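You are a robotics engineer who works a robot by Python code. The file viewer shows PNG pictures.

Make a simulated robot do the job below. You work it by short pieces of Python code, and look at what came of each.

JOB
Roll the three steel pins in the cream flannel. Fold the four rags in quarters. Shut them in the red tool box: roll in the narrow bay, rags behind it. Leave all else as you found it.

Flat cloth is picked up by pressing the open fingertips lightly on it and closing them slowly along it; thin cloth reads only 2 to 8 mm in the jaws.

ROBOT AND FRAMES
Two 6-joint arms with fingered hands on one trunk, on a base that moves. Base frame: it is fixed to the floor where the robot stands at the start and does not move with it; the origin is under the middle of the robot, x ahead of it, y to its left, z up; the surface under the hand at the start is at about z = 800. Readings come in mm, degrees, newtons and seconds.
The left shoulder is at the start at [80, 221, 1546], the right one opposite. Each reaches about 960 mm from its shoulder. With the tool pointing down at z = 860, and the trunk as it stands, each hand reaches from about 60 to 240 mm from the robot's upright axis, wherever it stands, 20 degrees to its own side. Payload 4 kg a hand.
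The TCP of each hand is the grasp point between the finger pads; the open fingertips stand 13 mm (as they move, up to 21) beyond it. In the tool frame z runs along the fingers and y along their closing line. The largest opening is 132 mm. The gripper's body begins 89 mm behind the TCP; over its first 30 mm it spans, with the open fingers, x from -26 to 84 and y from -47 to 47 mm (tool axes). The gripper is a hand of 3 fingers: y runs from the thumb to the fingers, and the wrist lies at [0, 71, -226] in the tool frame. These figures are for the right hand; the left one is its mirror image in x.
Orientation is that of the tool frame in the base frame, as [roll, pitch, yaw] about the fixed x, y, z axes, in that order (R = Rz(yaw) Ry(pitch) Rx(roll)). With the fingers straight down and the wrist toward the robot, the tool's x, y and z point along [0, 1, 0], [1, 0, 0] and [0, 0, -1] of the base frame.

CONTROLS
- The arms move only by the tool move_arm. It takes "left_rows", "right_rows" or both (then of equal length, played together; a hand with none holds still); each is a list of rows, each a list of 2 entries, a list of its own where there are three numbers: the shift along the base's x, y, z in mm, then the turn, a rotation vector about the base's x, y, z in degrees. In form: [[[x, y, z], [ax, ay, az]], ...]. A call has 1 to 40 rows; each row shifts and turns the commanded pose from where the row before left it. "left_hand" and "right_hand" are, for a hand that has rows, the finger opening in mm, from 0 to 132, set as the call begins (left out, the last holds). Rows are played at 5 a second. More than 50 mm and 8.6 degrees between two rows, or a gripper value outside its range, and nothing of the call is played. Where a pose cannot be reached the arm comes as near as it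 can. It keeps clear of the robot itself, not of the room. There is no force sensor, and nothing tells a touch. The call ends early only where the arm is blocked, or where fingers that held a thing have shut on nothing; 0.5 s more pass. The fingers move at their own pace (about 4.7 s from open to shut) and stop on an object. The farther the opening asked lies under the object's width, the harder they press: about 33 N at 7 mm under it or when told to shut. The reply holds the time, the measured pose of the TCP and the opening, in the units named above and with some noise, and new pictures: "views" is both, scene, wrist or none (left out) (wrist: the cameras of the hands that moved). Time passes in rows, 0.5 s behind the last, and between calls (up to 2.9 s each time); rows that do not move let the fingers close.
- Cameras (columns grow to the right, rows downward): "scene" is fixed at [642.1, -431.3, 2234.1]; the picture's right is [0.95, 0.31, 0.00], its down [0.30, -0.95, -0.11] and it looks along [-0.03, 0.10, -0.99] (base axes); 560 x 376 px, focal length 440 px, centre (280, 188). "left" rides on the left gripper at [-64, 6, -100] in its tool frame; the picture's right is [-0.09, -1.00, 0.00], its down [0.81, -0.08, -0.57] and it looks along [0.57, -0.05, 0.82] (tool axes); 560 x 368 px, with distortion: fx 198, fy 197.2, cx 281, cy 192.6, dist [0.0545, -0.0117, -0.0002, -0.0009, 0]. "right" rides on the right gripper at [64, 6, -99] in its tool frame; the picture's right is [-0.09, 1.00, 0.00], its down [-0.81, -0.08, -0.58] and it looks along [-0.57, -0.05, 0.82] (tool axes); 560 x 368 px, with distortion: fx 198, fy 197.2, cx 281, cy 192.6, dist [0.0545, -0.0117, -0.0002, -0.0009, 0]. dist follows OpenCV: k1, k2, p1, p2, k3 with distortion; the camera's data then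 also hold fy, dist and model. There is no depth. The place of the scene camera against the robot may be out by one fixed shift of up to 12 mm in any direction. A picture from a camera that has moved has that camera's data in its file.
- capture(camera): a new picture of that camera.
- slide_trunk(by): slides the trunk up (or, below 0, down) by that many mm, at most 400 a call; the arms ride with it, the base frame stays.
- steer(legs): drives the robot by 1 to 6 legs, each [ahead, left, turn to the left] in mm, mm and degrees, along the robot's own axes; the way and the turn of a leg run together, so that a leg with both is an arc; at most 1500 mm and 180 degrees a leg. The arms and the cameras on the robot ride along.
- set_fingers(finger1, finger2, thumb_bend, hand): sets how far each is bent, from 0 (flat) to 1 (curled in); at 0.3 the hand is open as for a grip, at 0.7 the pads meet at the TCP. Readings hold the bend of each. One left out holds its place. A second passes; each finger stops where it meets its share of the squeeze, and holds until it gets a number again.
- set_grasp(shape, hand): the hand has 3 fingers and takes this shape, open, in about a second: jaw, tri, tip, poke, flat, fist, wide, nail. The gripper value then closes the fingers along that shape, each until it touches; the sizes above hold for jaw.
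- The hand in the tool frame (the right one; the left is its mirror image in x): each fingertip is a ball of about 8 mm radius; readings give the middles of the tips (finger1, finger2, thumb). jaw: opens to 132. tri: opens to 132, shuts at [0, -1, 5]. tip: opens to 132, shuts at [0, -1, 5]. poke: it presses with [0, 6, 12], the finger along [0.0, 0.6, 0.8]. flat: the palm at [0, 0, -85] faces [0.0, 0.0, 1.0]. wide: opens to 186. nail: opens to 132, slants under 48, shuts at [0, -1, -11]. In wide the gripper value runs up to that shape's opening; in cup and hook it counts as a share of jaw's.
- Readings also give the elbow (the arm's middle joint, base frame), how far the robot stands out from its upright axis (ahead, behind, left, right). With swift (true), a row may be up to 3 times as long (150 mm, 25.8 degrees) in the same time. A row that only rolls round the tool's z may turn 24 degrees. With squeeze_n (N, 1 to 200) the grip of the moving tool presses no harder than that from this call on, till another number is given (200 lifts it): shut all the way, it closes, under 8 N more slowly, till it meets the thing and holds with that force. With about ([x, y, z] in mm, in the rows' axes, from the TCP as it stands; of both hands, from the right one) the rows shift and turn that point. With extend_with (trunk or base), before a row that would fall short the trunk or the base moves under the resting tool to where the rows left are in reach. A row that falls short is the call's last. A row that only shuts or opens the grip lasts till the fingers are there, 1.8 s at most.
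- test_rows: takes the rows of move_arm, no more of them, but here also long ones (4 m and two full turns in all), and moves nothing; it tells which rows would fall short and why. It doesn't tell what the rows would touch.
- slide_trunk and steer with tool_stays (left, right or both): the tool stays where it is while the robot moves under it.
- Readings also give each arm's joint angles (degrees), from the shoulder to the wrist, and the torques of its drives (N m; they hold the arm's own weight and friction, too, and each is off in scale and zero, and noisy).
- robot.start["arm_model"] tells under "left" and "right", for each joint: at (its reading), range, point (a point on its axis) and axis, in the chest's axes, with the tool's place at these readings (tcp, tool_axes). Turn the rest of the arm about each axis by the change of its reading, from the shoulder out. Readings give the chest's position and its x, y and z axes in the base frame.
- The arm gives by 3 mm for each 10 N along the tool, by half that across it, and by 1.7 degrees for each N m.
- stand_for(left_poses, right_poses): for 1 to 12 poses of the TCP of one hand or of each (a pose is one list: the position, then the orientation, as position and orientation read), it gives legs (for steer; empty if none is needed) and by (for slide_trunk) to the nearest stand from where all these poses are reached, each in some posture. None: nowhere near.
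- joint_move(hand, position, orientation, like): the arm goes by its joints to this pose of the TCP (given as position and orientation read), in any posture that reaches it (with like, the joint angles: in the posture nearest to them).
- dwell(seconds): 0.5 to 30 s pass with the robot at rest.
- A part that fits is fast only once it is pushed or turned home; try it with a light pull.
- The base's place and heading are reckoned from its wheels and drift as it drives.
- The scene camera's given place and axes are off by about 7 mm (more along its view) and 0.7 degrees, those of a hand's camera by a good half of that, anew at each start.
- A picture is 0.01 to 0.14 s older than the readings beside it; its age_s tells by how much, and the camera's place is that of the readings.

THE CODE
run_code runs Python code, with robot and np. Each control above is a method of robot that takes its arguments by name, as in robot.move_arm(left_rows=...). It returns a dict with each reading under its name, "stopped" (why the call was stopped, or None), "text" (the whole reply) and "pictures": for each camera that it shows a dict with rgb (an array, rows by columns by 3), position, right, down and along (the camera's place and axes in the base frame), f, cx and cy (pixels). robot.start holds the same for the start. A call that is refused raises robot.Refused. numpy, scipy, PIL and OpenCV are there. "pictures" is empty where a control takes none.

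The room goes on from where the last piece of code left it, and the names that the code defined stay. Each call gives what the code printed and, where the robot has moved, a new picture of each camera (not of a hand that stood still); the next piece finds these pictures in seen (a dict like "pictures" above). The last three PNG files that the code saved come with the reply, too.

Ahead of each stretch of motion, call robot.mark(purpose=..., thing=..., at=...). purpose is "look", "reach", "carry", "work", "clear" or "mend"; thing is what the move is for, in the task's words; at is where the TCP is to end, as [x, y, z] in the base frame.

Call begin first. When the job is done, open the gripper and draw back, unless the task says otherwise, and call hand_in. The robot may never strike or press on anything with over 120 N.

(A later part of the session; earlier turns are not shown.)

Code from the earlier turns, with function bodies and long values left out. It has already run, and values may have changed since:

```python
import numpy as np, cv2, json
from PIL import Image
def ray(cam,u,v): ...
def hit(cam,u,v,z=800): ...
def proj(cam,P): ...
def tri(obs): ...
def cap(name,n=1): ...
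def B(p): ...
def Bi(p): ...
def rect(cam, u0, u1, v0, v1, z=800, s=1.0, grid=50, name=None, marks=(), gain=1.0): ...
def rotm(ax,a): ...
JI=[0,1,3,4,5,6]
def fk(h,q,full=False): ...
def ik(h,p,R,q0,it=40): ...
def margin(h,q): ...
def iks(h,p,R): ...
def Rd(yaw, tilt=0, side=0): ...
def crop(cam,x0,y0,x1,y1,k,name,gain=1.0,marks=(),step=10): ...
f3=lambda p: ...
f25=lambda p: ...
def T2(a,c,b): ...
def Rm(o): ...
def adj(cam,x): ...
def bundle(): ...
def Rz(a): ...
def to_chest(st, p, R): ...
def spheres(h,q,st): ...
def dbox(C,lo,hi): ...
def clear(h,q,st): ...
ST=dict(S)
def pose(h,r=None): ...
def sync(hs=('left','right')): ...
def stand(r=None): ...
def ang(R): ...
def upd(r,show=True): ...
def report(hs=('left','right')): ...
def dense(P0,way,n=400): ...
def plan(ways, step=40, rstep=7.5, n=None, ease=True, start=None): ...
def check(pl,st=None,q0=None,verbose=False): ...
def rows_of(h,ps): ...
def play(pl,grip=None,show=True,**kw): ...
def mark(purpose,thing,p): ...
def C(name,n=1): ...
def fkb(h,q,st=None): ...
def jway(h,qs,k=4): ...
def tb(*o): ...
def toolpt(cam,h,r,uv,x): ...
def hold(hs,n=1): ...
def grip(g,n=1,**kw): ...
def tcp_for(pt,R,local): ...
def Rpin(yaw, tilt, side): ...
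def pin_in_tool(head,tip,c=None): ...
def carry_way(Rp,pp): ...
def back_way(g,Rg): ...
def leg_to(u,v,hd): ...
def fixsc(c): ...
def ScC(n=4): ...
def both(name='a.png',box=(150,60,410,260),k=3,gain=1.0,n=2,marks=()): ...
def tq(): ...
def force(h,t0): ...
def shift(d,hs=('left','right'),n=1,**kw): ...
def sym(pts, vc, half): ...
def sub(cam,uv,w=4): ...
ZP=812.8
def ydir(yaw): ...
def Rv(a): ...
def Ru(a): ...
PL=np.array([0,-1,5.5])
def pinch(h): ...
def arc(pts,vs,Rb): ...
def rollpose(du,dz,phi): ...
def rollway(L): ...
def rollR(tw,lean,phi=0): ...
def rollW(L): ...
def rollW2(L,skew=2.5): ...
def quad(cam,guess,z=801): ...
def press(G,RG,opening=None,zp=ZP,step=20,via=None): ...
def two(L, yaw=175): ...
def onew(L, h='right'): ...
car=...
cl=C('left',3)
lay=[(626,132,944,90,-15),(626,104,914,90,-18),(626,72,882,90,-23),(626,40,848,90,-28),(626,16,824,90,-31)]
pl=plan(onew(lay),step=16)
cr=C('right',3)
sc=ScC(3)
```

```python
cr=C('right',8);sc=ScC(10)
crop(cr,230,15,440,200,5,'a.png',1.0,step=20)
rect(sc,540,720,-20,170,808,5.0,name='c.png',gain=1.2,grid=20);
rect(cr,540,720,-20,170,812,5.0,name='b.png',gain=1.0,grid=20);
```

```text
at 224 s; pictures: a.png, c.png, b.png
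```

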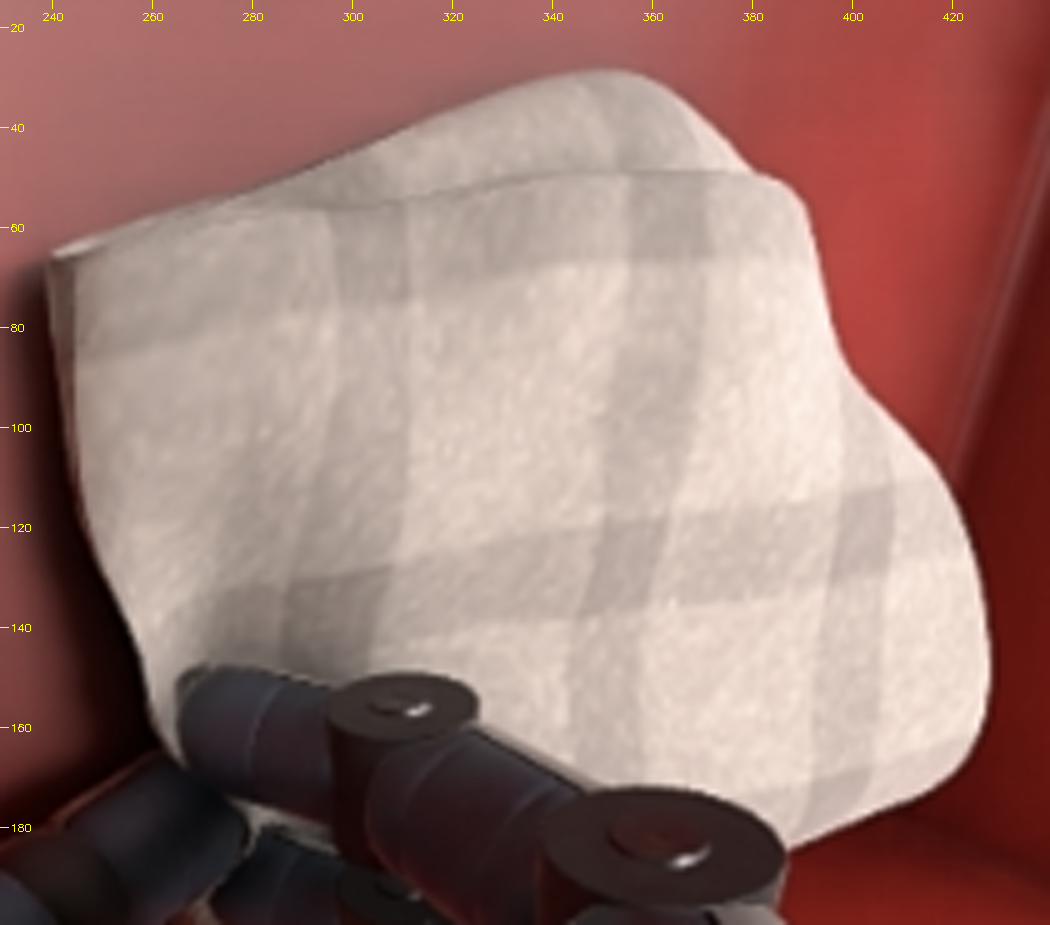

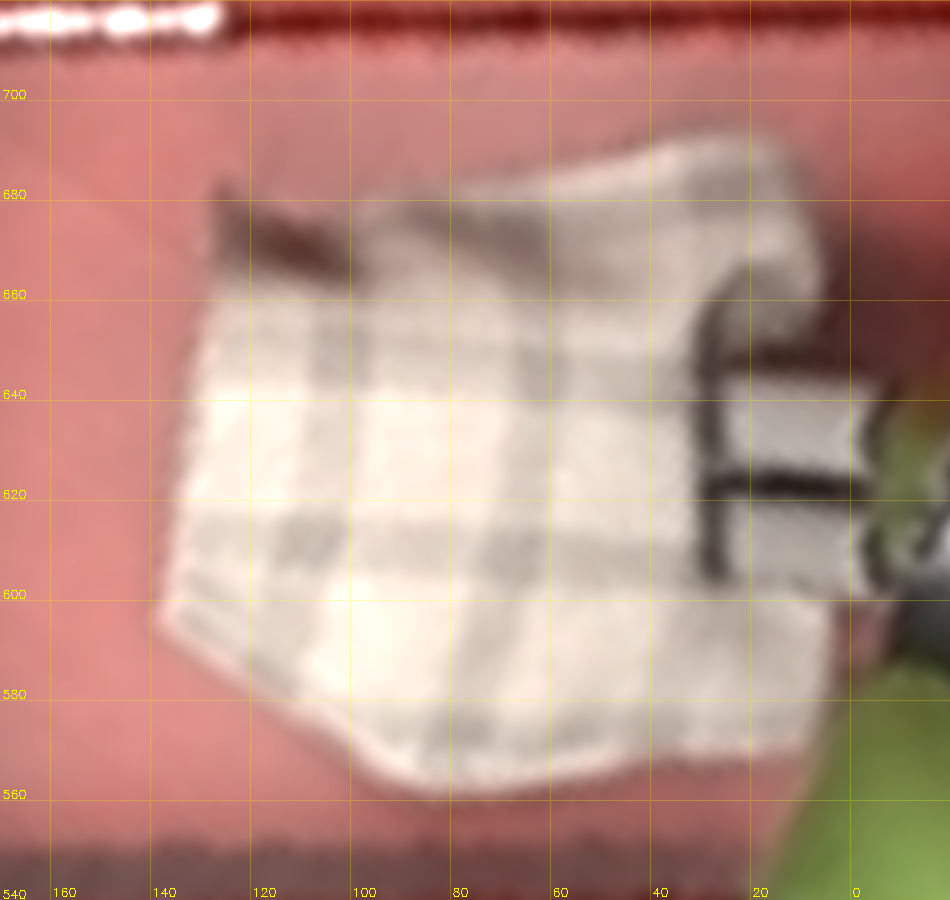

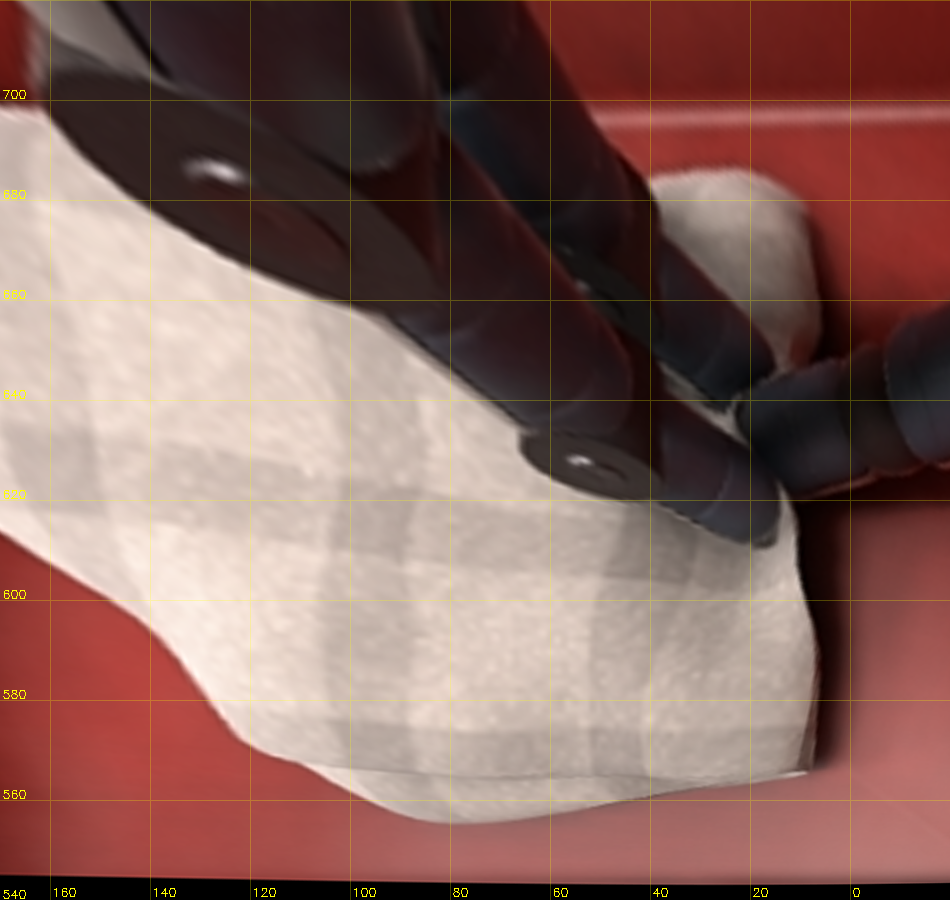

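```python
lay=[(626,-20,828,90,-26),(626,-60,828,90,-18),(626,-100,824,90,-9)]
pl=plan(onew(lay),step=16)
check(pl,verbose=True)
for p,R in pl['right'][-1:]:
    for l in [(0,-60,-42),(0,-47,-89),(84,-15,-89)]: print(p+R@np.array(l,float))
```

```text
[626.    7.2 830.4] [ 90.  -30.2   0. ] [  27.   41.   34.   -9.  -72. -114.] 0 -28
   [626.   -6.6 832.4] [ 90.  -28.3   0. ] [  27.   42.   34.  -11.  -71. -114.] 0 -27
   [626.  -22.  833.4] [ 90.  -25.9   0. ] [  28.   43.   33.  -13.  -70. -114.] 0 -26
   [626.  -37.5 833.5] [ 90. -23.   0.] [  28.   43.   33.  -16.  -69. -113.] 0 -26
   [626.  -53.  833.5] [ 90.  -19.7   0. ] [  28.   43.   33.  -19.  -67. -112.] 0 -26
   [626.  -68.4 833.4] [ 90.  -16.3   0. ] [  28.   44.   32.  -23.  -66. -110.] 0 -27
   [626.  -83.8 832. ] [ 90.  -12.8   0. ] [  28.   44.   31.  -27.  -64. -108.] 0 -28
   [626.  -95.3 830.3] [ 90.  -10.1   0. ] [  28.   45.   29.  -30.  -62. -107.] 0 -28
   [626.  -99.9 829.6] [90. -9.  0.] [  28.   45.   28.  -31.  -61. -106.] 0 -28
check right 9 rows margin 26 clear -28 err 0.0 jump 4 end [  28.   45.   28.  -31.  -61. -106.]
[ 626.  -165.7  861.7]
[ 626.  -160.2  910.1]
[ 542.  -128.6  915.1]
at 224 s; pictures: none, as the robot has not moved
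```

```python
lay=[(626,-18,828,90,-26),(626,-55,828,90,-19),(626,-88,824,90,-12)]
pl=plan(onew(lay),step=16)
check(pl)
mark('carry','white rag, into the wide bay',pl['right'][-1][0])
play(pl)
cr=C('right',6);sc=ScC(8)
crop(cr,200,0,480,260,4,'a.png',1.0,step=20)
rect(sc,540,720,-130,80,808,5.0,name='c.png',gain=1.2,grid=20);
```

```text
check right 9 rows margin 27 clear -28 err 0.0 jump 3 end [  28.   45.   29.  -28.  -63. -108.]
R p [626.2 -90.1 829.6] d [ 0.2 -1.9  0. ] ypr [ 90.2 -12.2  -0.1] w 0.0 q [  29   44   31  -27  -63 -109]
t 226.0 stand [   8.1  444.1    0.1 1435.3]
at 226 s; pictures: scene, right, a.png, c.png
```

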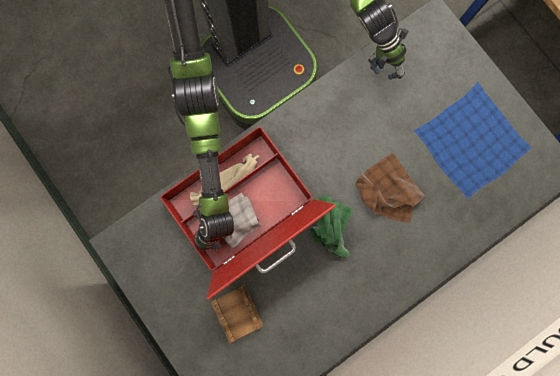

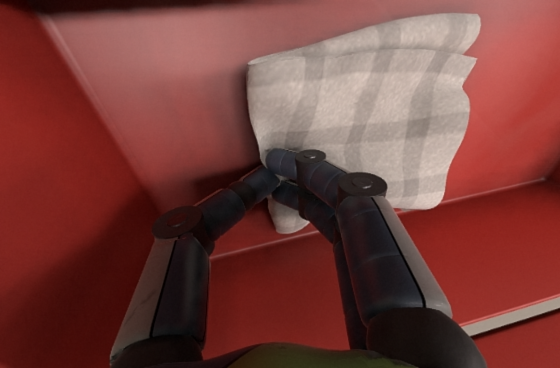

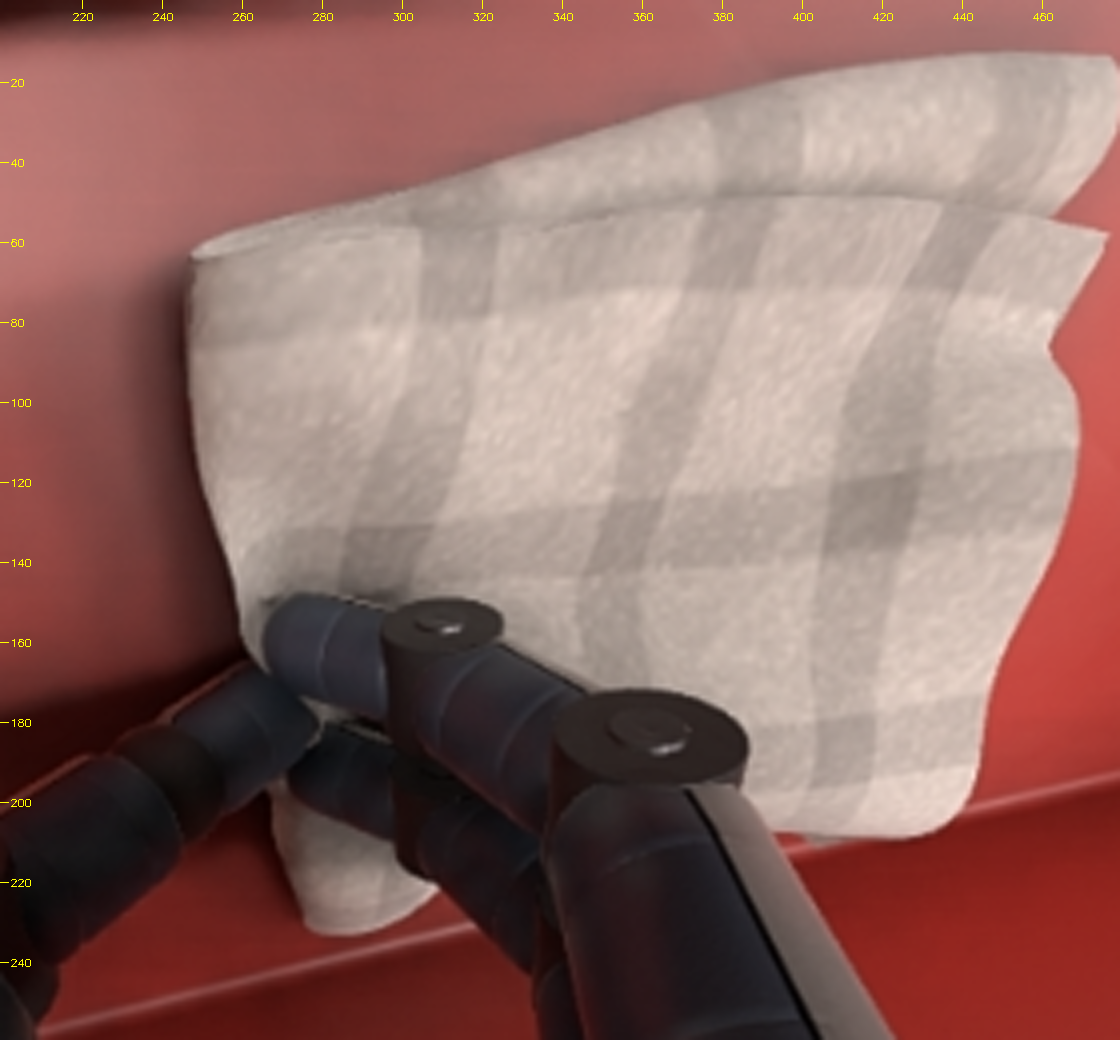

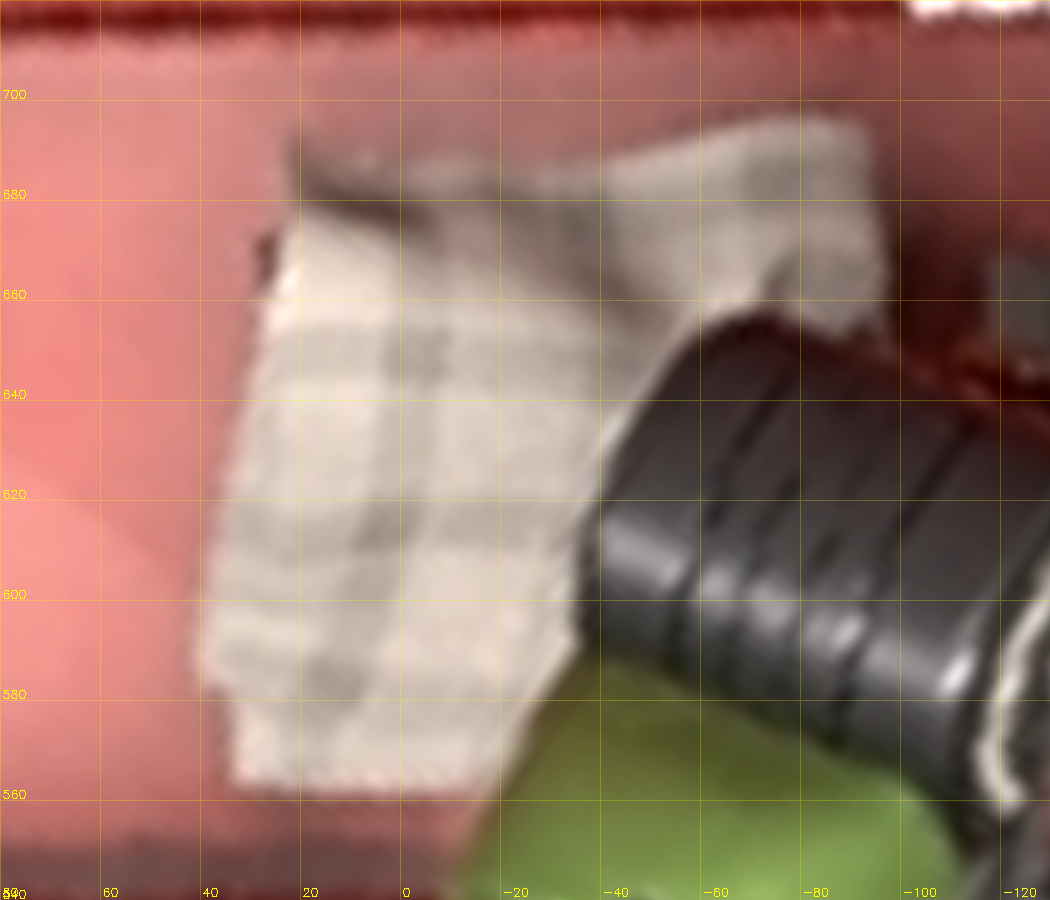

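```python
mark('clear','white rag',(620,-60,960))
grip({'right':18},2)
pl=plan(onew([(626,-93,838,90,-12),(626,-92,870,90,-11),(622,-70,935,92,-10)]),step=24)
check(pl);play(pl)
cr=C('right',6);sc=ScC(8)
crop(cr,200,0,480,260,4,'a.png',1.0,step=20)
rect(cr,540,720,-130,80,810,4.0,name='b.png',gain=1.1,grid=20);
rect(sc,540,720,-130,80,808,4.0,name='c.png',gain=1.2,grid=20);
```

```text
R p [626.4 -90.3 829.4] d [ 0.4 -2.2 -0.2] ypr [ 90.1 -12.   -0.1] w 19.9 q [  29   44   31  -27  -63 -109]
t 227.3 stand [   8.1  444.     0.1 1435.3]
check right 7 rows margin 30 clear -26 err 0.0 jump 8 end [  26.   35.   64.  -26.  -85. -119.]
R p [621.9 -71.5 940.5] d [-0.1 -1.6 -0.1] ypr [ 91.9 -10.1  -0.2] w 18.9 q [  27   35   65  -26  -85 -120]
t 229.2 stand [   8.1  444.1    0.1 1435.3]
at 229 s; pictures: scene, right, a.png, b.png, c.png
```

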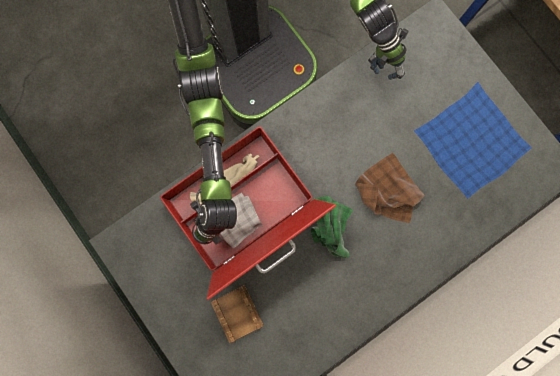

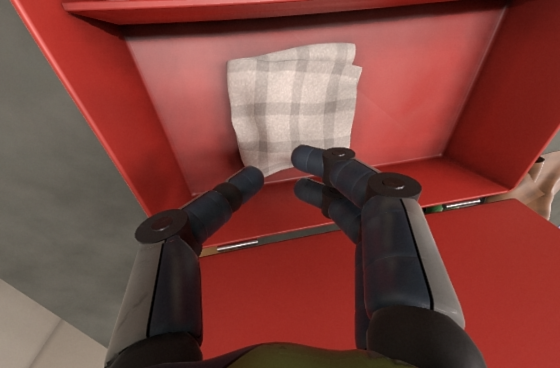

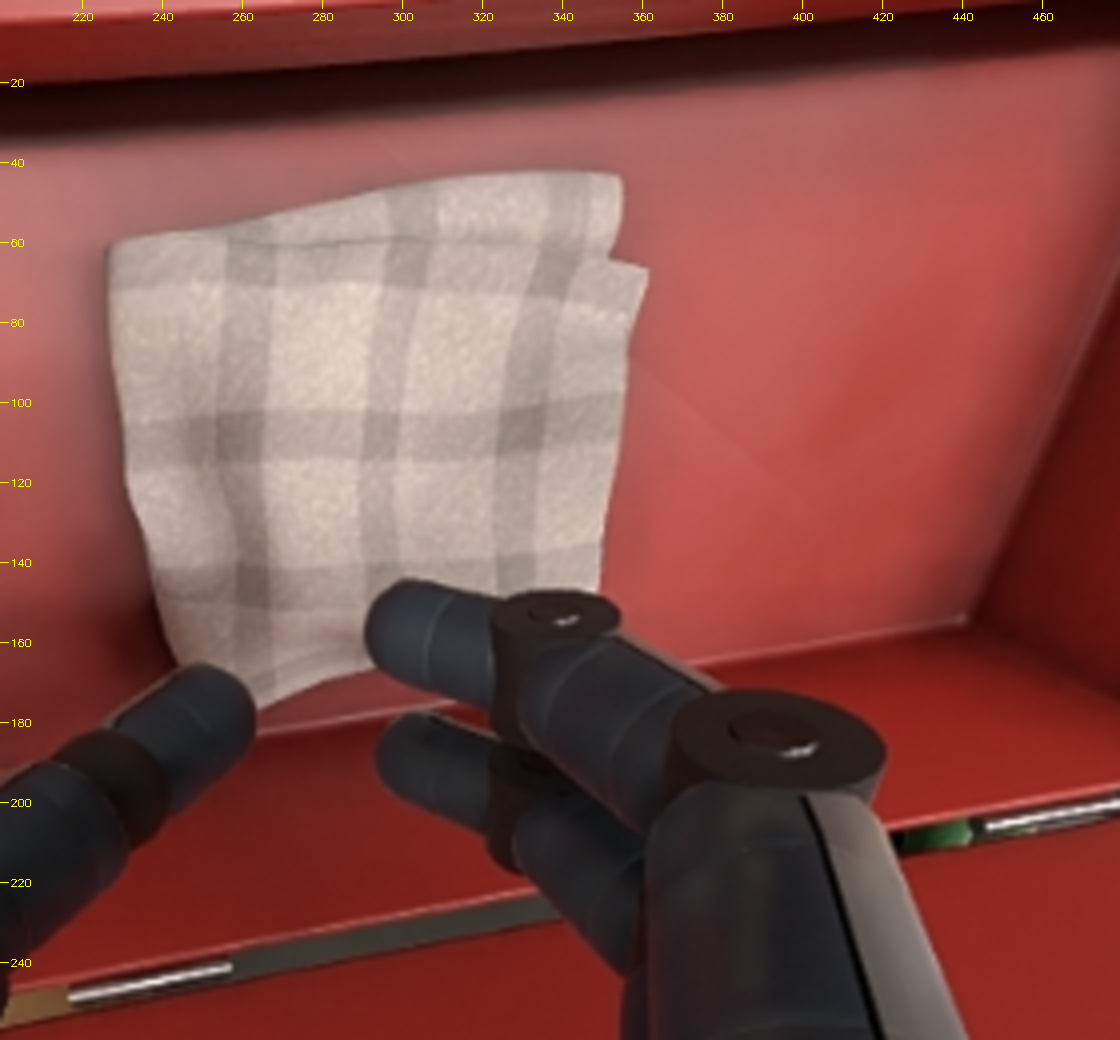

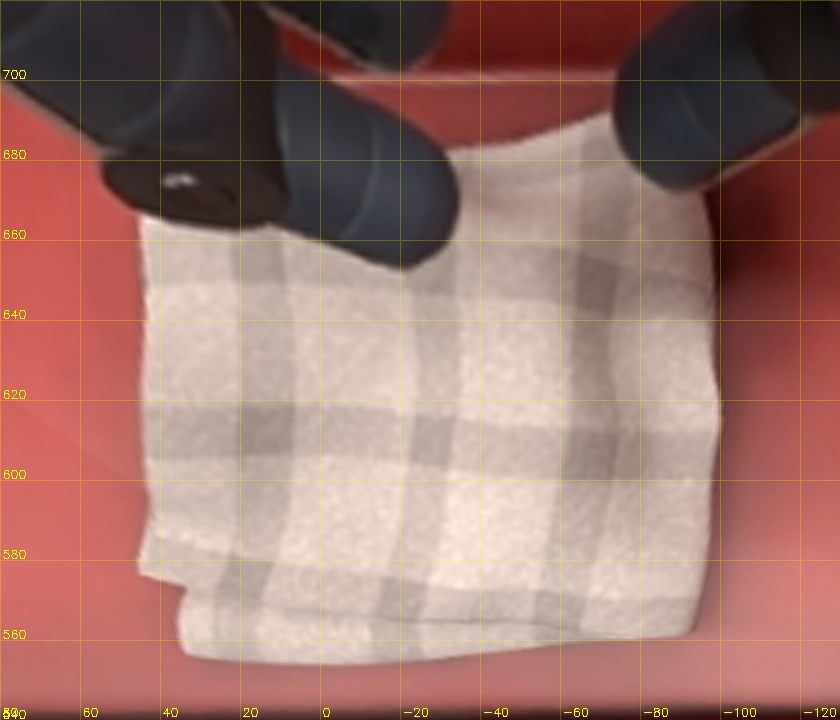

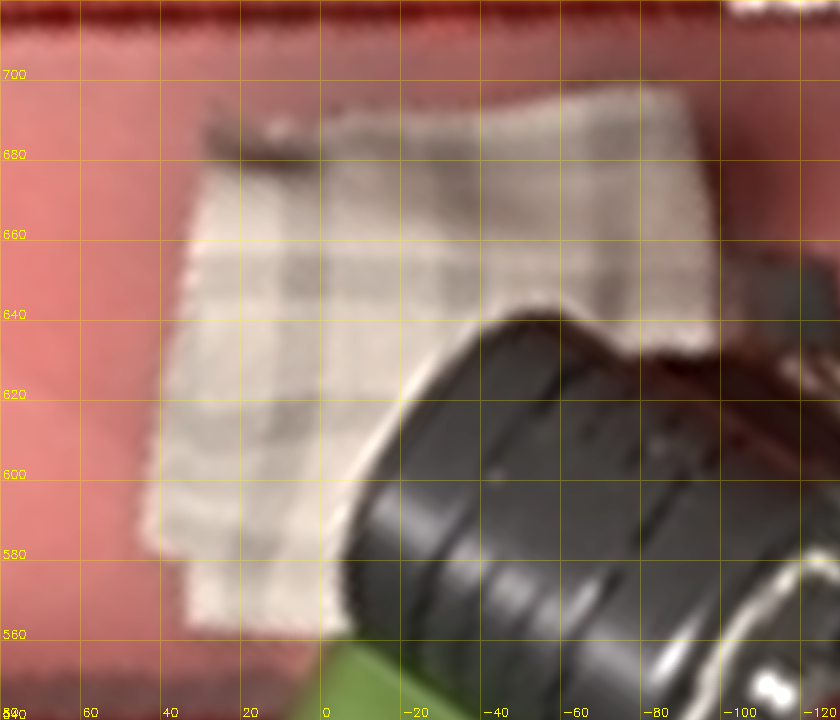

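```python
sc=ScC(8)
rect(sc,680,1040,590,950,802,2.5,name='a.png',gain=1.2,grid=20);
q0={h:ST[h+'_joint angles'] for h in ('left','right')}
for st in [(100,763,0,1350),(100,763,0,1380),(100,763,0,1320),(90,763,0,1330)]:
    print(st)
    for phi in (0,10,20):
        W=two([(860,763,818,122,phi)],176)
        for h in W:
            q,e=ik(h,*to_chest(st,*W[h][0]),np.array([0,35,0,50,0,-70,-165.]) if 0 else np.array(q0[h],float))
            print('  ',phi,h,q[JI].round(),round(e,1),round(margin(h,q)))
print(ST['chest position'],[k for k in ST if 'stand' in k or 'out' in k])
```

```text
(100, 763, 0, 1350)
   0 right [ -10.   41.   47.  -11.  -50. -162.] 0.0 10
   0 left [ -10.   41.   48.  -11.  -50. -162.] 0.0 10
   10 right [ -11.   33.   60.  -15.  -44. -159.] 0.0 13
   10 left [ -10.   33.   60.  -15.  -44. -160.] 0.0 12
   20 right [ -11.   26.   67.  -21.  -36. -154.] 0.0 18
   20 left [ -11.   26.   67.  -21.  -36. -154.] 0.0 18
(100, 763, 0, 1380)
   0 right [ -10.   43.   39.  -13.  -44. -160.] 0.0 12
   0 left [ -10.   43.   40.  -12.  -44. -161.] 0.0 11
   10 right [ -11.   34.   53.  -17.  -39. -157.] 0.0 15
   10 left [ -10.   33.   54.  -17.  -39. -157.] 0.0 15
   20 right [ -11.   27.   61.  -25.  -31. -150.] 0.0 22
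   20 left [ -11.   27.   61.  -24.  -31. -151.] 0.0 21
(100, 763, 0, 1320)
   0 right [ -10.   41.   54.  -11.  -56. -163.] 0.0 9
   0 left [ -10.   40.   54.  -10.  -56. -164.] 0.0 8
   10 right [ -11.   33.   65.  -14.  -49. -161.] 0.0 11
   10 left [ -10.   32.   65.  -14.  -49. -161.] 0.0 11
   20 right [ -11.   26.   72.  -19.  -40. -156.] 0.0 16
   20 left [ -11.   26.   72.  -19.  -40. -157.] 0.0 15
(90, 763, 0, 1330)
   0 right [ -10.   43.   47.  -11.  -52. -162.] 0.0 10
   0 left [  -9.   43.   48.  -11.  -52. -163.] 0.0 9
   10 right [ -10.   35.   60.  -14.  -46. -160.] 0.0 12
   10 left [ -10.   34.   60.  -14.  -46. -161.] 0.0 11
   20 right [ -11.   28.   67.  -20.  -38. -155.] 0.0 17
   20 left [ -11.   28.   67.  -19.  -38. -156.] 0.0 16
[278.9, 347.7, 1435.3] ['stands out', "left joints allow a turn about the tool's z of", "right joints allow a turn about the tool's z of"]
at 229 s; pictures: a.png
```

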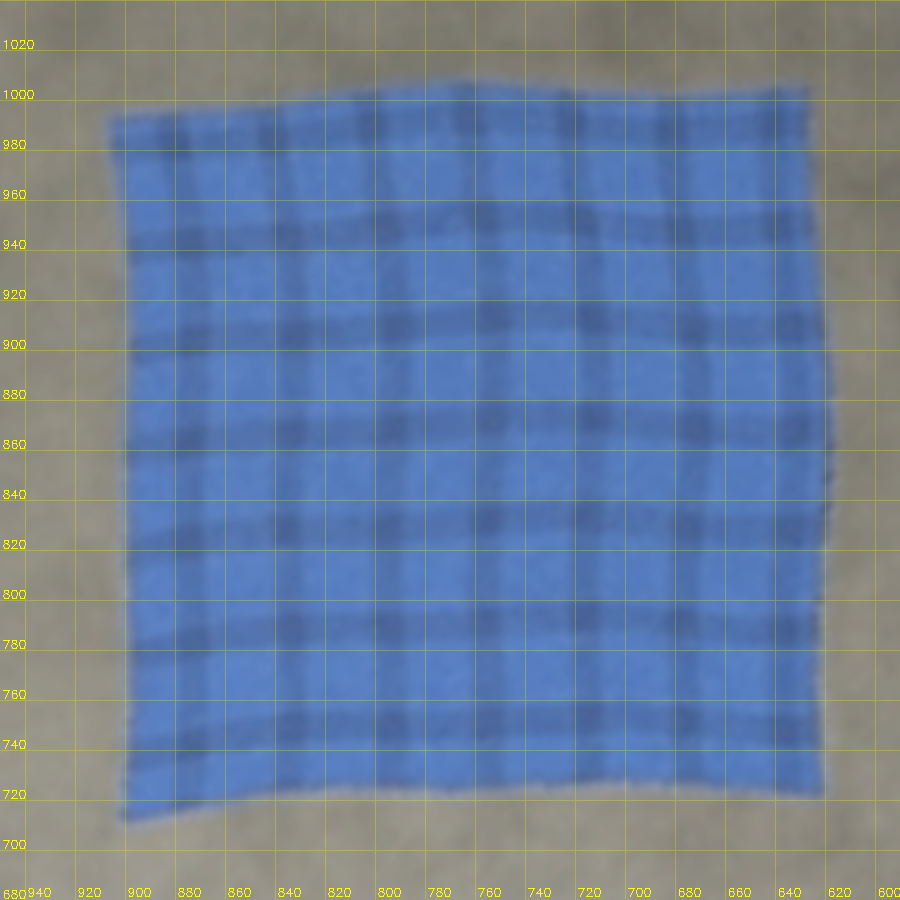

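```python
mark('reach','blue rag',(860,641,830))
pl=plan(onew([(618,20,950,96,-2),(612,120,950,106,6)]),step=40)
check(pl);play(pl)
cr=C('right',6);sc=ScC(8)
crop(cr,100,20,340,240,4,'a.png',1.0,step=20)
rect(sc,540,720,-130,80,808,4.0,name='c.png',gain=1.2,grid=20);
```

```text
check right 7 rows margin 23 clear 41 err 0.0 jump 6 end [   1.   19.   90.  -43.  -92. -115.]
R p [611.5 120.3 955.8] d [-0.1 -1.2  0.4] ypr [105.9   5.9  -0.1] w 18.9 q [   2   19   91  -43  -92 -116]
t 231.1 stand [   8.1  444.     0.1 1435.3]
at 231 s; pictures: scene, right, a.png, c.png
```

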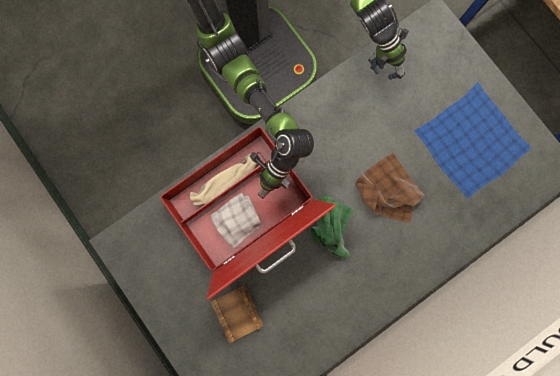

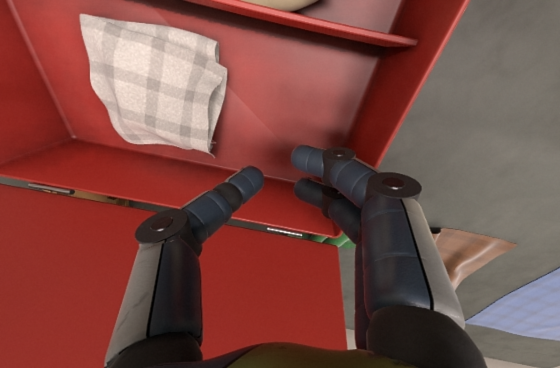

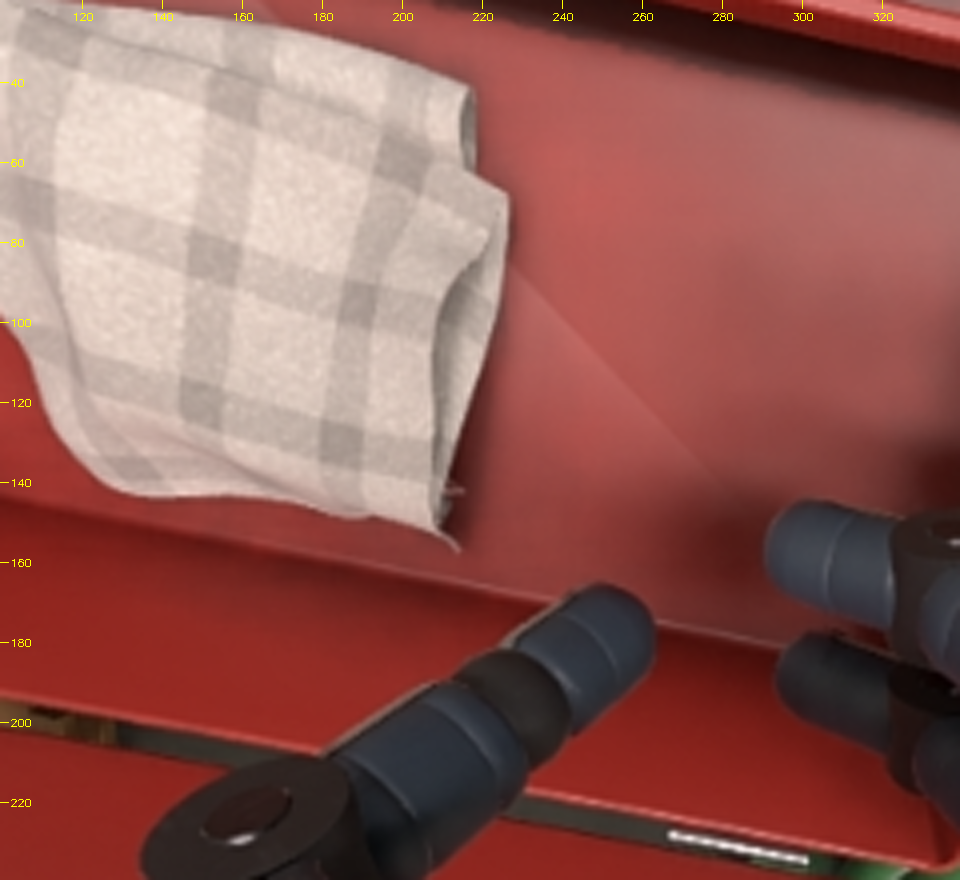

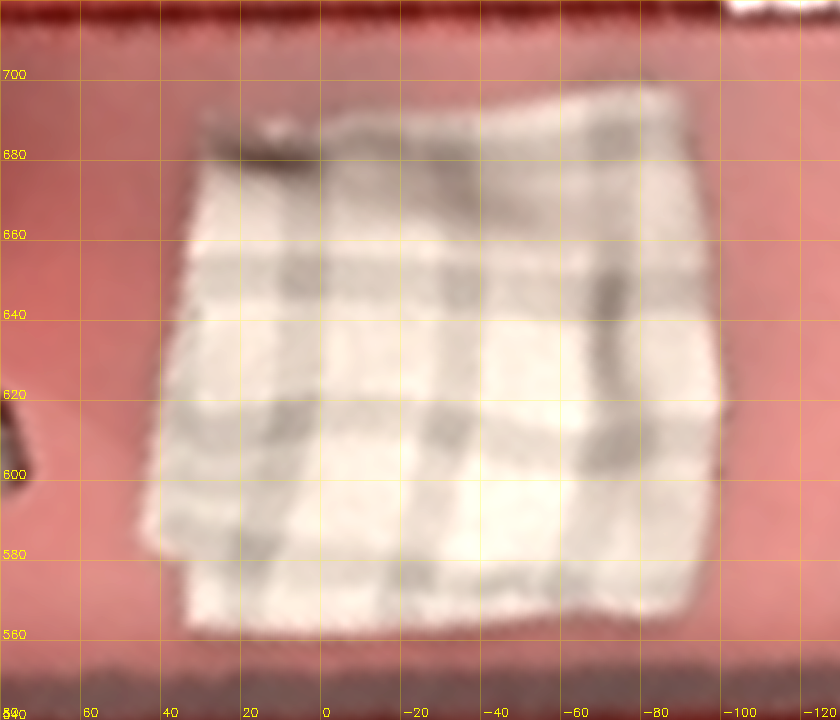

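```python
cr=C('right',16)
crop(cr,160,30,250,175,7,'a.png',1.15,step=10)
print(Bi(cr['position']))
s=sc
def scp(u,v,z=808): return proj(s,B((u,v,z)))[0]
print(tb((cr,214,157),(s,*scp(690,29))))
print(tb((cr,208,150),(s,*scp(677,28))))
print(tb((cr,226,68),(s,*scp(583,44))))
print(tb((cr,217,42),(s,*scp(563,33))))
print(tb((cr,208,105),(s,*scp(625,36))))
print(tb((cr,208,130),(s,*scp(652,33))))
```

```text
[ 543.5  121.8 1057.1]
(array([689.2,  27.6, 808. ]), [1.7, 1.7])
(array([675.7,  25.2, 818.2]), [3.5, 3.5])
(array([580.1,  42.2, 802. ]), [2.8, 2.8])
(array([559.5,  31.6, 800. ]), [2.6, 2.6])
(array([621. ,  30.8, 819.5]), [7.4, 7.4])
(array([649.3,  28.5, 819.1]), [5.8, 5.8])
at 231 s; pictures: a.png
```

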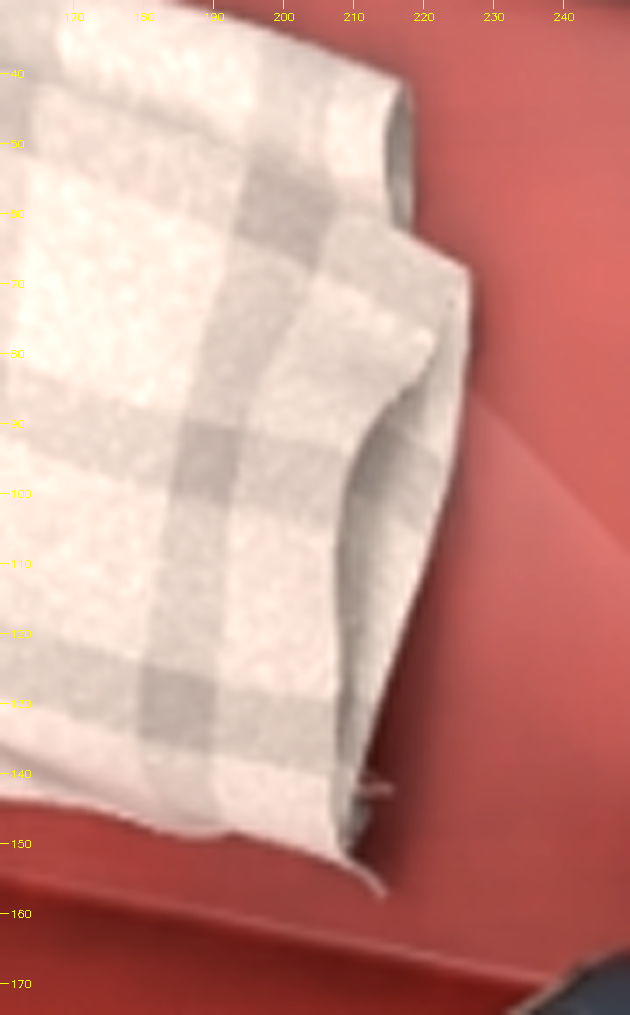

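```python
E=two([(690,444,925,122,10)],176)
W={'right':onew([(632,220,958,135,8)])['right']+E['right'],
   'left':[(np.array([600,597,918.]),Rv(9)@Rd(-171))]+E['left']}
pl=plan(W,step=40)
check(pl)
play(pl,grip={'left':28,'right':28})
r=robot.steer(legs=[leg_to(100,763,0)[0]]);upd(r);sync()
r=robot.slide_trunk(by=-45);upd(r);sync()
print(ST['stands out'])
```

```text
check right 11 rows margin 11 clear 54 err 0.0 jump 6 end [ -12.   19.   84.  -14.  -56. -161.]
check left 11 rows margin 11 clear 322 err 0.0 jump 3 end [ -12.   19.   84.  -14.  -56. -161.]
R p [688.  320.9 930.6] d [-0.1 -1.1  0.4] ypr [176.1   9.7  -0.9] w 28.3 q [ -11   19   86  -13  -56 -162]
L p [688.3 563.4 930.3] d [ 0.2 -2.5  0.1] ypr [-176.1    9.9    0.5] w 29.0 q [ -13   19   85  -15  -56 -160]
t 234.4 stand [   8.1  444.     0.1 1435.3]
L p [778.1 870.4 930.9] d [ 90.  304.5   0.7] ypr [-176.2   10.     0.5] w 29.0 q [ -13   19   85  -15  -56 -160]
R p [777.2 627.2 930.3] d [ 89.1 305.1   0.1] ypr [175.9   9.7  -1. ] w 28.3 q [ -11   19   86  -13  -56 -162]
t 237.3 stand [ 100.1  754.9    0.2 1435.3]
L p [777.7 870.5 886.1] d [ -0.3   0.1 -44.8] ypr [-176.2   10.     0.5] w 29.0 q [ -13   19   85  -15  -56 -160]
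R p [776.9 627.3 885.7] d [ -0.3   0.2 -44.6] ypr [176.    9.7  -0.9] w 28.3 q [ -11   19   86  -13  -57 -162]
t 238.7 stand [ 100.2  754.8    0.2 1390.1]
[740.0, 290.0, 310.0, 300.0]
at 239 s; pictures: scene, right, left
```

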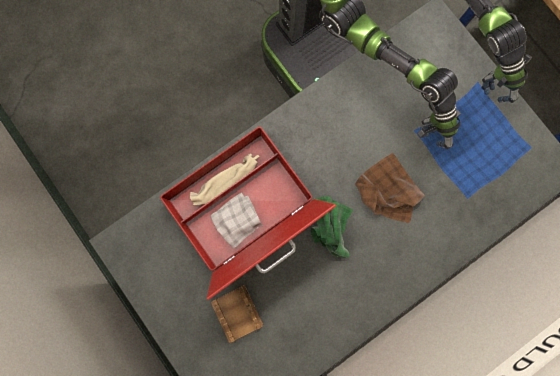

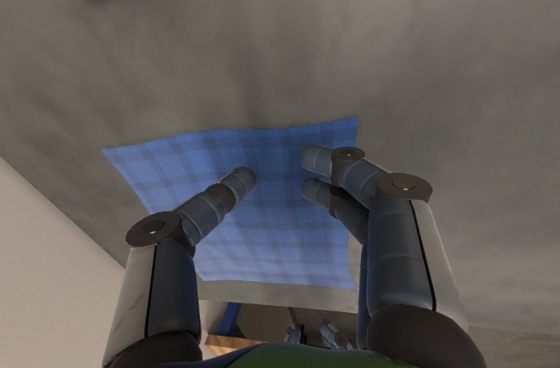

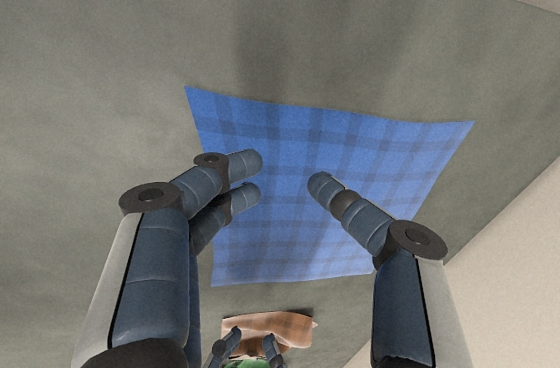

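```python
cr=C('right',4);cl=C('left',4);sc=ScC(4)
a=rect(cr,690,1030,590,930,802,2,gain=1.5,grid=20);b=rect(cl,690,1030,590,930,802,2,gain=1.1,grid=20)
Image.fromarray(np.hstack([b,a])).save('a.png')
for c,ps in ((cr,[(358,115),(102,150),(352,289)]),(cl,[(185,86),(475,121),(211,286)])):
    print([Bi(hit(c,*p,802)).round(1) for p in ps])
print(tb((cr,358,115),(cl,211,286)),tb((cr,352,289),(cl,185,86)))
```

```text
[array([718. , 618.6, 802. ]), array([998.6, 625.5, 802. ]), array([713.8, 894.4, 802. ])]
[array([712.4, 901.6, 802. ]), array([994.3, 904.6, 802. ]), array([720. , 624.1, 802. ])]
(array([718.6, 619.3, 799.4]), [1.0, 1.0]) (array([712.5, 901. , 798.5]), [0.7, 0.7])
at 239 s; pictures: a.png
```

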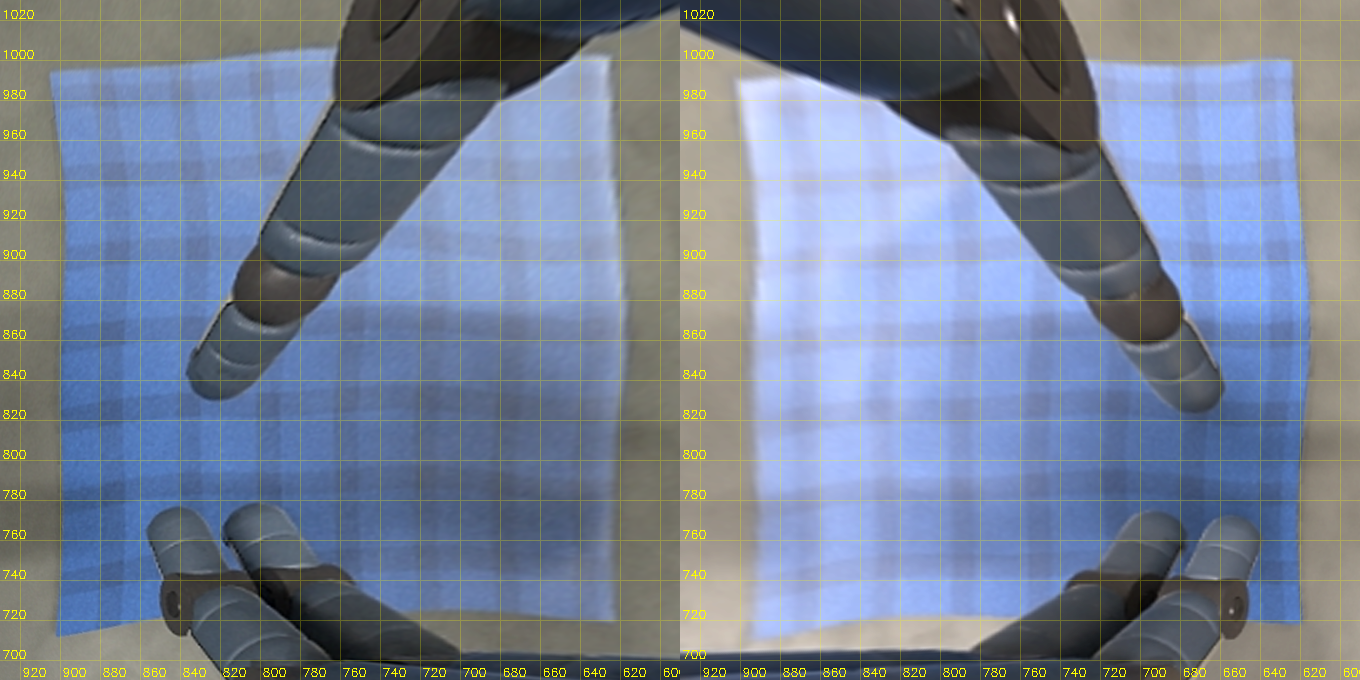

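```python
def pinch2(pR,pLft,yaw=176,opening=28,zp=ZP,via=None,step=22):
    RG={'right':Rd(yaw),'left':Rd(-yaw)}
    G={'right':tcp_for((*pR,807),RG['right'],PL),'left':tcp_for((*pLft,807),RG['left'],PL)}
    return press(G,RG,opening,zp=zp,step=step,via=via)
pinch2((859.5,633),(855,881),opening=None,via=two([(840,757,850,124,3,-2)],176))
grip({'left':0,'right':0},4,squeeze_n=20)
mark('work','blue rag, first fold',(850,633,900))
pl=plan(two([(857,757,840,124,3,-2),(852,757,890,124,7,-1)],176),step=20)
check(pl);play(pl)
both('b.png',(100,30,460,330),2,1.3)
```

```text
check right 9 rows margin 10 clear 333 err 0.0 jump 11 end [ -10.   45.   33.  -14.  -39. -158.]
check left 9 rows margin 10 clear 597 err 0.0 jump 10 end [  -9.   43.   36.  -13.  -40. -160.]
R p [860.4 633.7 814.9] d [1.9 0.6 2.1] ypr [175.8   0.3   0.1] w 28.0 q [ -10   44   35  -14  -40 -158]
L p [854.9 881.2 814.5] d [0.9 0.2 1.7] ypr [-176.1    0.1    0.1] w 29.4 q [ -10   42   38  -13  -41 -160]
t 241.0 stand [ 100.   754.8    0.2 1390.3]
L p [855.5 880.7 814.9] d [ 1.5 -0.2  2.1] ypr [-176.1    0.1    0.2] w 0.0 q [ -10   42   38  -13  -41 -160]
R p [861.  634.  815.3] d [2.5 0.9 2.5] ypr [175.9   0.4  -0.1] w 0.0 q [ -10   44   35  -14  -40 -158]
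t 243.8 stand [ 100.2  754.8    0.2 1390.1]
check right 6 rows margin 10 clear 346 err 0.0 jump 8 end [ -10.   33.   65.  -13.  -53. -162.]
check left 6 rows margin 9 clear 602 err 0.0 jump 7 end [ -10.   33.   65.  -12.  -53. -163.]
R p [851.7 633.4 895. ] d [ 0.4  0.3 -0.3] ypr [176.    7.1  -0.4] w 0.0 q [ -10   33   66  -13  -53 -162]
L p [850.6 881.2 894.7] d [ 1.3  0.3 -0.6] ypr [-176.1    6.7    0.6] w 0.0 q [ -10   33   66  -12  -54 -163]
t 245.5 stand [ 100.1  754.9    0.2 1390. ]
at 246 s; pictures: scene, right, left, b.png
```

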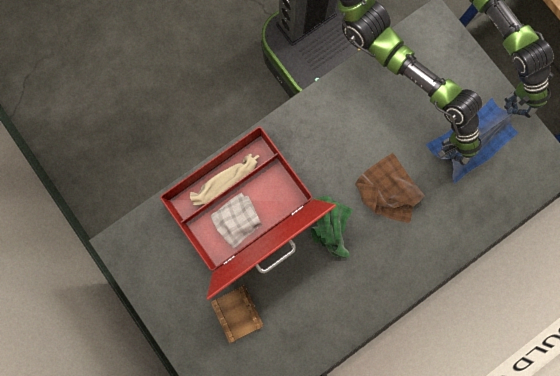

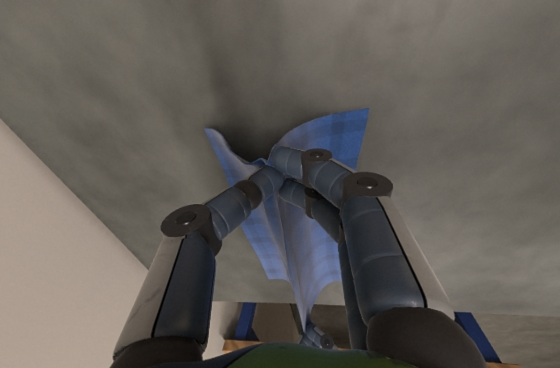

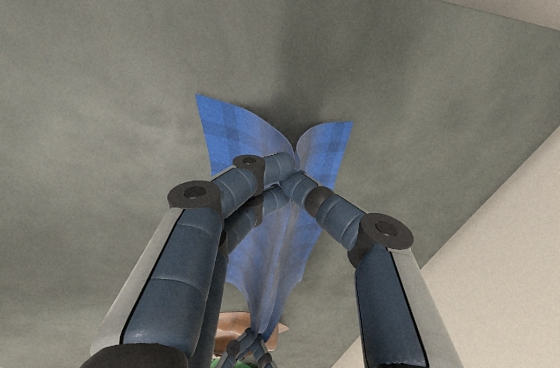

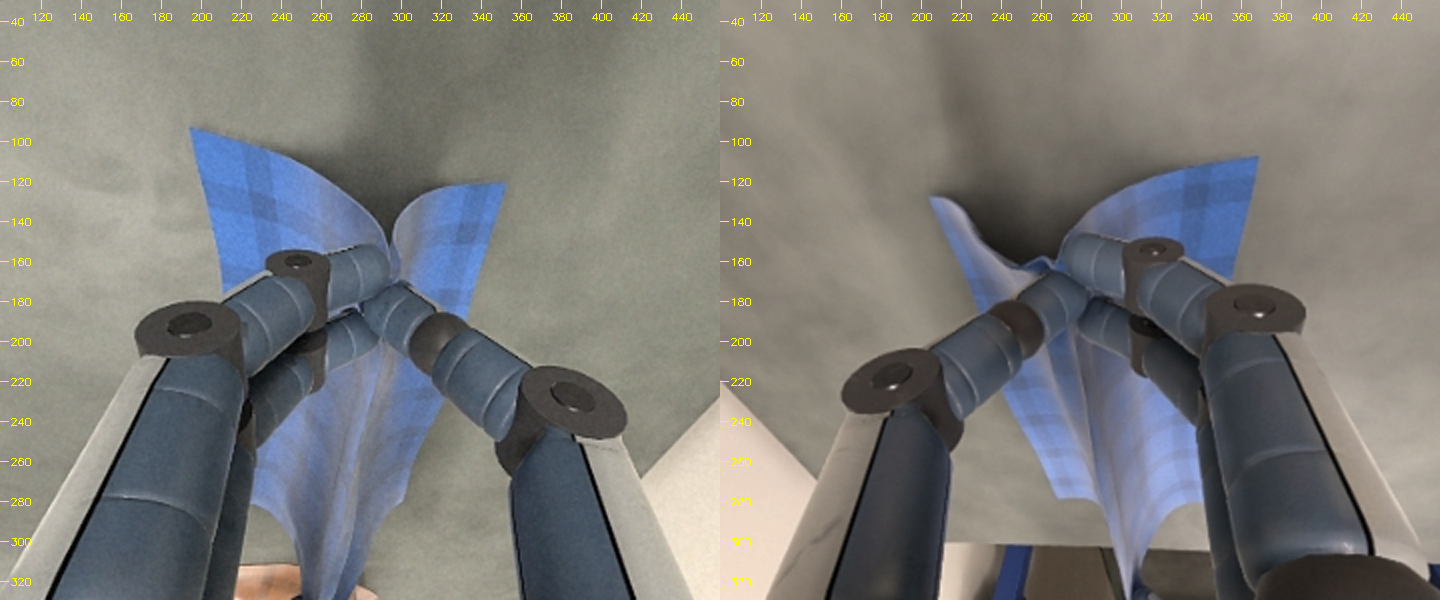

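```python
LD=[(668,450,938,124,8),(635,450,912,124,14),(596,450,882,124,22),(560,450,846,124,33),(536,450,821,124,40)]
f2=[(598,450,808,90,0,0),(602,462,880,91,-3,-5),(608,490,940,92,-6,-12),(612,470,940,92,-10,-12),(616,420,890,92,-18,-4),(620,360,850,91,-24,0),(622,300,860,90,-26,0),(624,240,915,90,-26,0),(626,190,925,90,-26,0),(626,130,890,90,-28,0),(626,45,830,90,-31,0)]
for st in [(8,444,0,1390),(-20,444,0,1390),(8,444,0,1435),(-20,400,0,1390)]:
    print(st)
    W=two(LD,176);check(W,st)
    W=onew(f2);check(W,st,q0={'right':[-30,39,0,36,-35,-96,-58]},verbose=(st[0]==8 and st[3]==1390))
```

```text
(8, 444, 0, 1390)
check right 5 rows margin 9 clear 36 err 0.0 jump 31 end [-24. -17. 101. -78. -27. -96.]
check left 5 rows margin 7 clear 319 err 0.0 jump 34 end [-21. -17. 102. -77. -24. -97.]
   [598.  451.  813.5] [90.  0.  0.] [ -31.   37.   47.  -35. -104.  -62.] 0 193
   [601.5 462.7 885.5] [91. -3. -5.] [ -31.   32.   67.  -37. -112.  -68.] 0 214
   [606.8 490.4 945.5] [ 92.  -6. -12.] [ -34.   32.   78.  -38. -115.  -69.] 0 227
   [610.8 470.  945.5] [ 92. -10. -12.] [ -30.   29.   83.  -35. -113.  -72.] 0 214
   [615.6 419.2 895.5] [ 92. -18.  -4.] [ -21.   27.   78.  -23. -108.  -77.] 0 154
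   [620.  358.7 855.4] [ 91. -24.   0.] [ -12.   26.   73.  -16. -102.  -82.] 0 71
   [622.  298.5 865.4] [ 90. -26.   0.] [  -4.   25.   77.  -14. -102.  -89.] 0 28
   [624.  238.5 920.4] [ 90. -26.   0.] [   2.   26.   83.  -15. -109.  -97.] 0 25
   [626.  188.5 930.4] [ 90. -26.   0.] [   7.   28.   83.  -15. -109. -102.] 0 26
   [626.  128.3 895.3] [ 90. -28.   0.] [  14.   29.   75.  -12. -101. -107.] 0 -9
   [626.   43.  835.2] [ 90. -31.   0.] [  24.   35.   55.   -8.  -86. -113.] 0 -26
check right 11 rows margin 0 clear -26 err 0.0 jump 20 end [  24.   35.   55.   -8.  -86. -113.]
(-20, 444, 0, 1390)
check right 5 rows margin 9 clear 36 err 0.0 jump 31 end [-22. -13.  98. -76. -25. -99.]
check left 5 rows margin 7 clear 319 err 0.0 jump 34 end [ -19.  -14.   99.  -74.  -22. -100.]
check right 11 rows margin 4 clear -26 err 0.0 jump 26 end [  22.   41.   44.   -8.  -82. -112.]
(8, 444, 0, 1435)
check right 5 rows margin 11 clear 36 err 0.0 jump 36 end [-24. -15.  92. -92. -26. -80.]
check left 5 rows margin 9 clear 319 err 0.0 jump 40 end [-21. -16.  93. -94. -23. -79.]
check right 11 rows margin 6 clear -26 err 0.0 jump 29 end [  24.   37.   44.   -8.  -77. -112.]
(-20, 400, 0, 1390)
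check right 5 rows margin 14 clear 36 err 0.0 jump 26 end [-30. -10.  96. -78. -32. -96.]
check left 5 rows margin 2 clear 319 err 0.0 jump 39 end [ -10.  -15.  100.  -67.  -14. -109.]
check right 11 rows margin 4 clear -26 err 8.8 jump 21 end [  19.   37.   51.   -9.  -85. -108.]
at 246 s; pictures: none, as the robot has not moved
```

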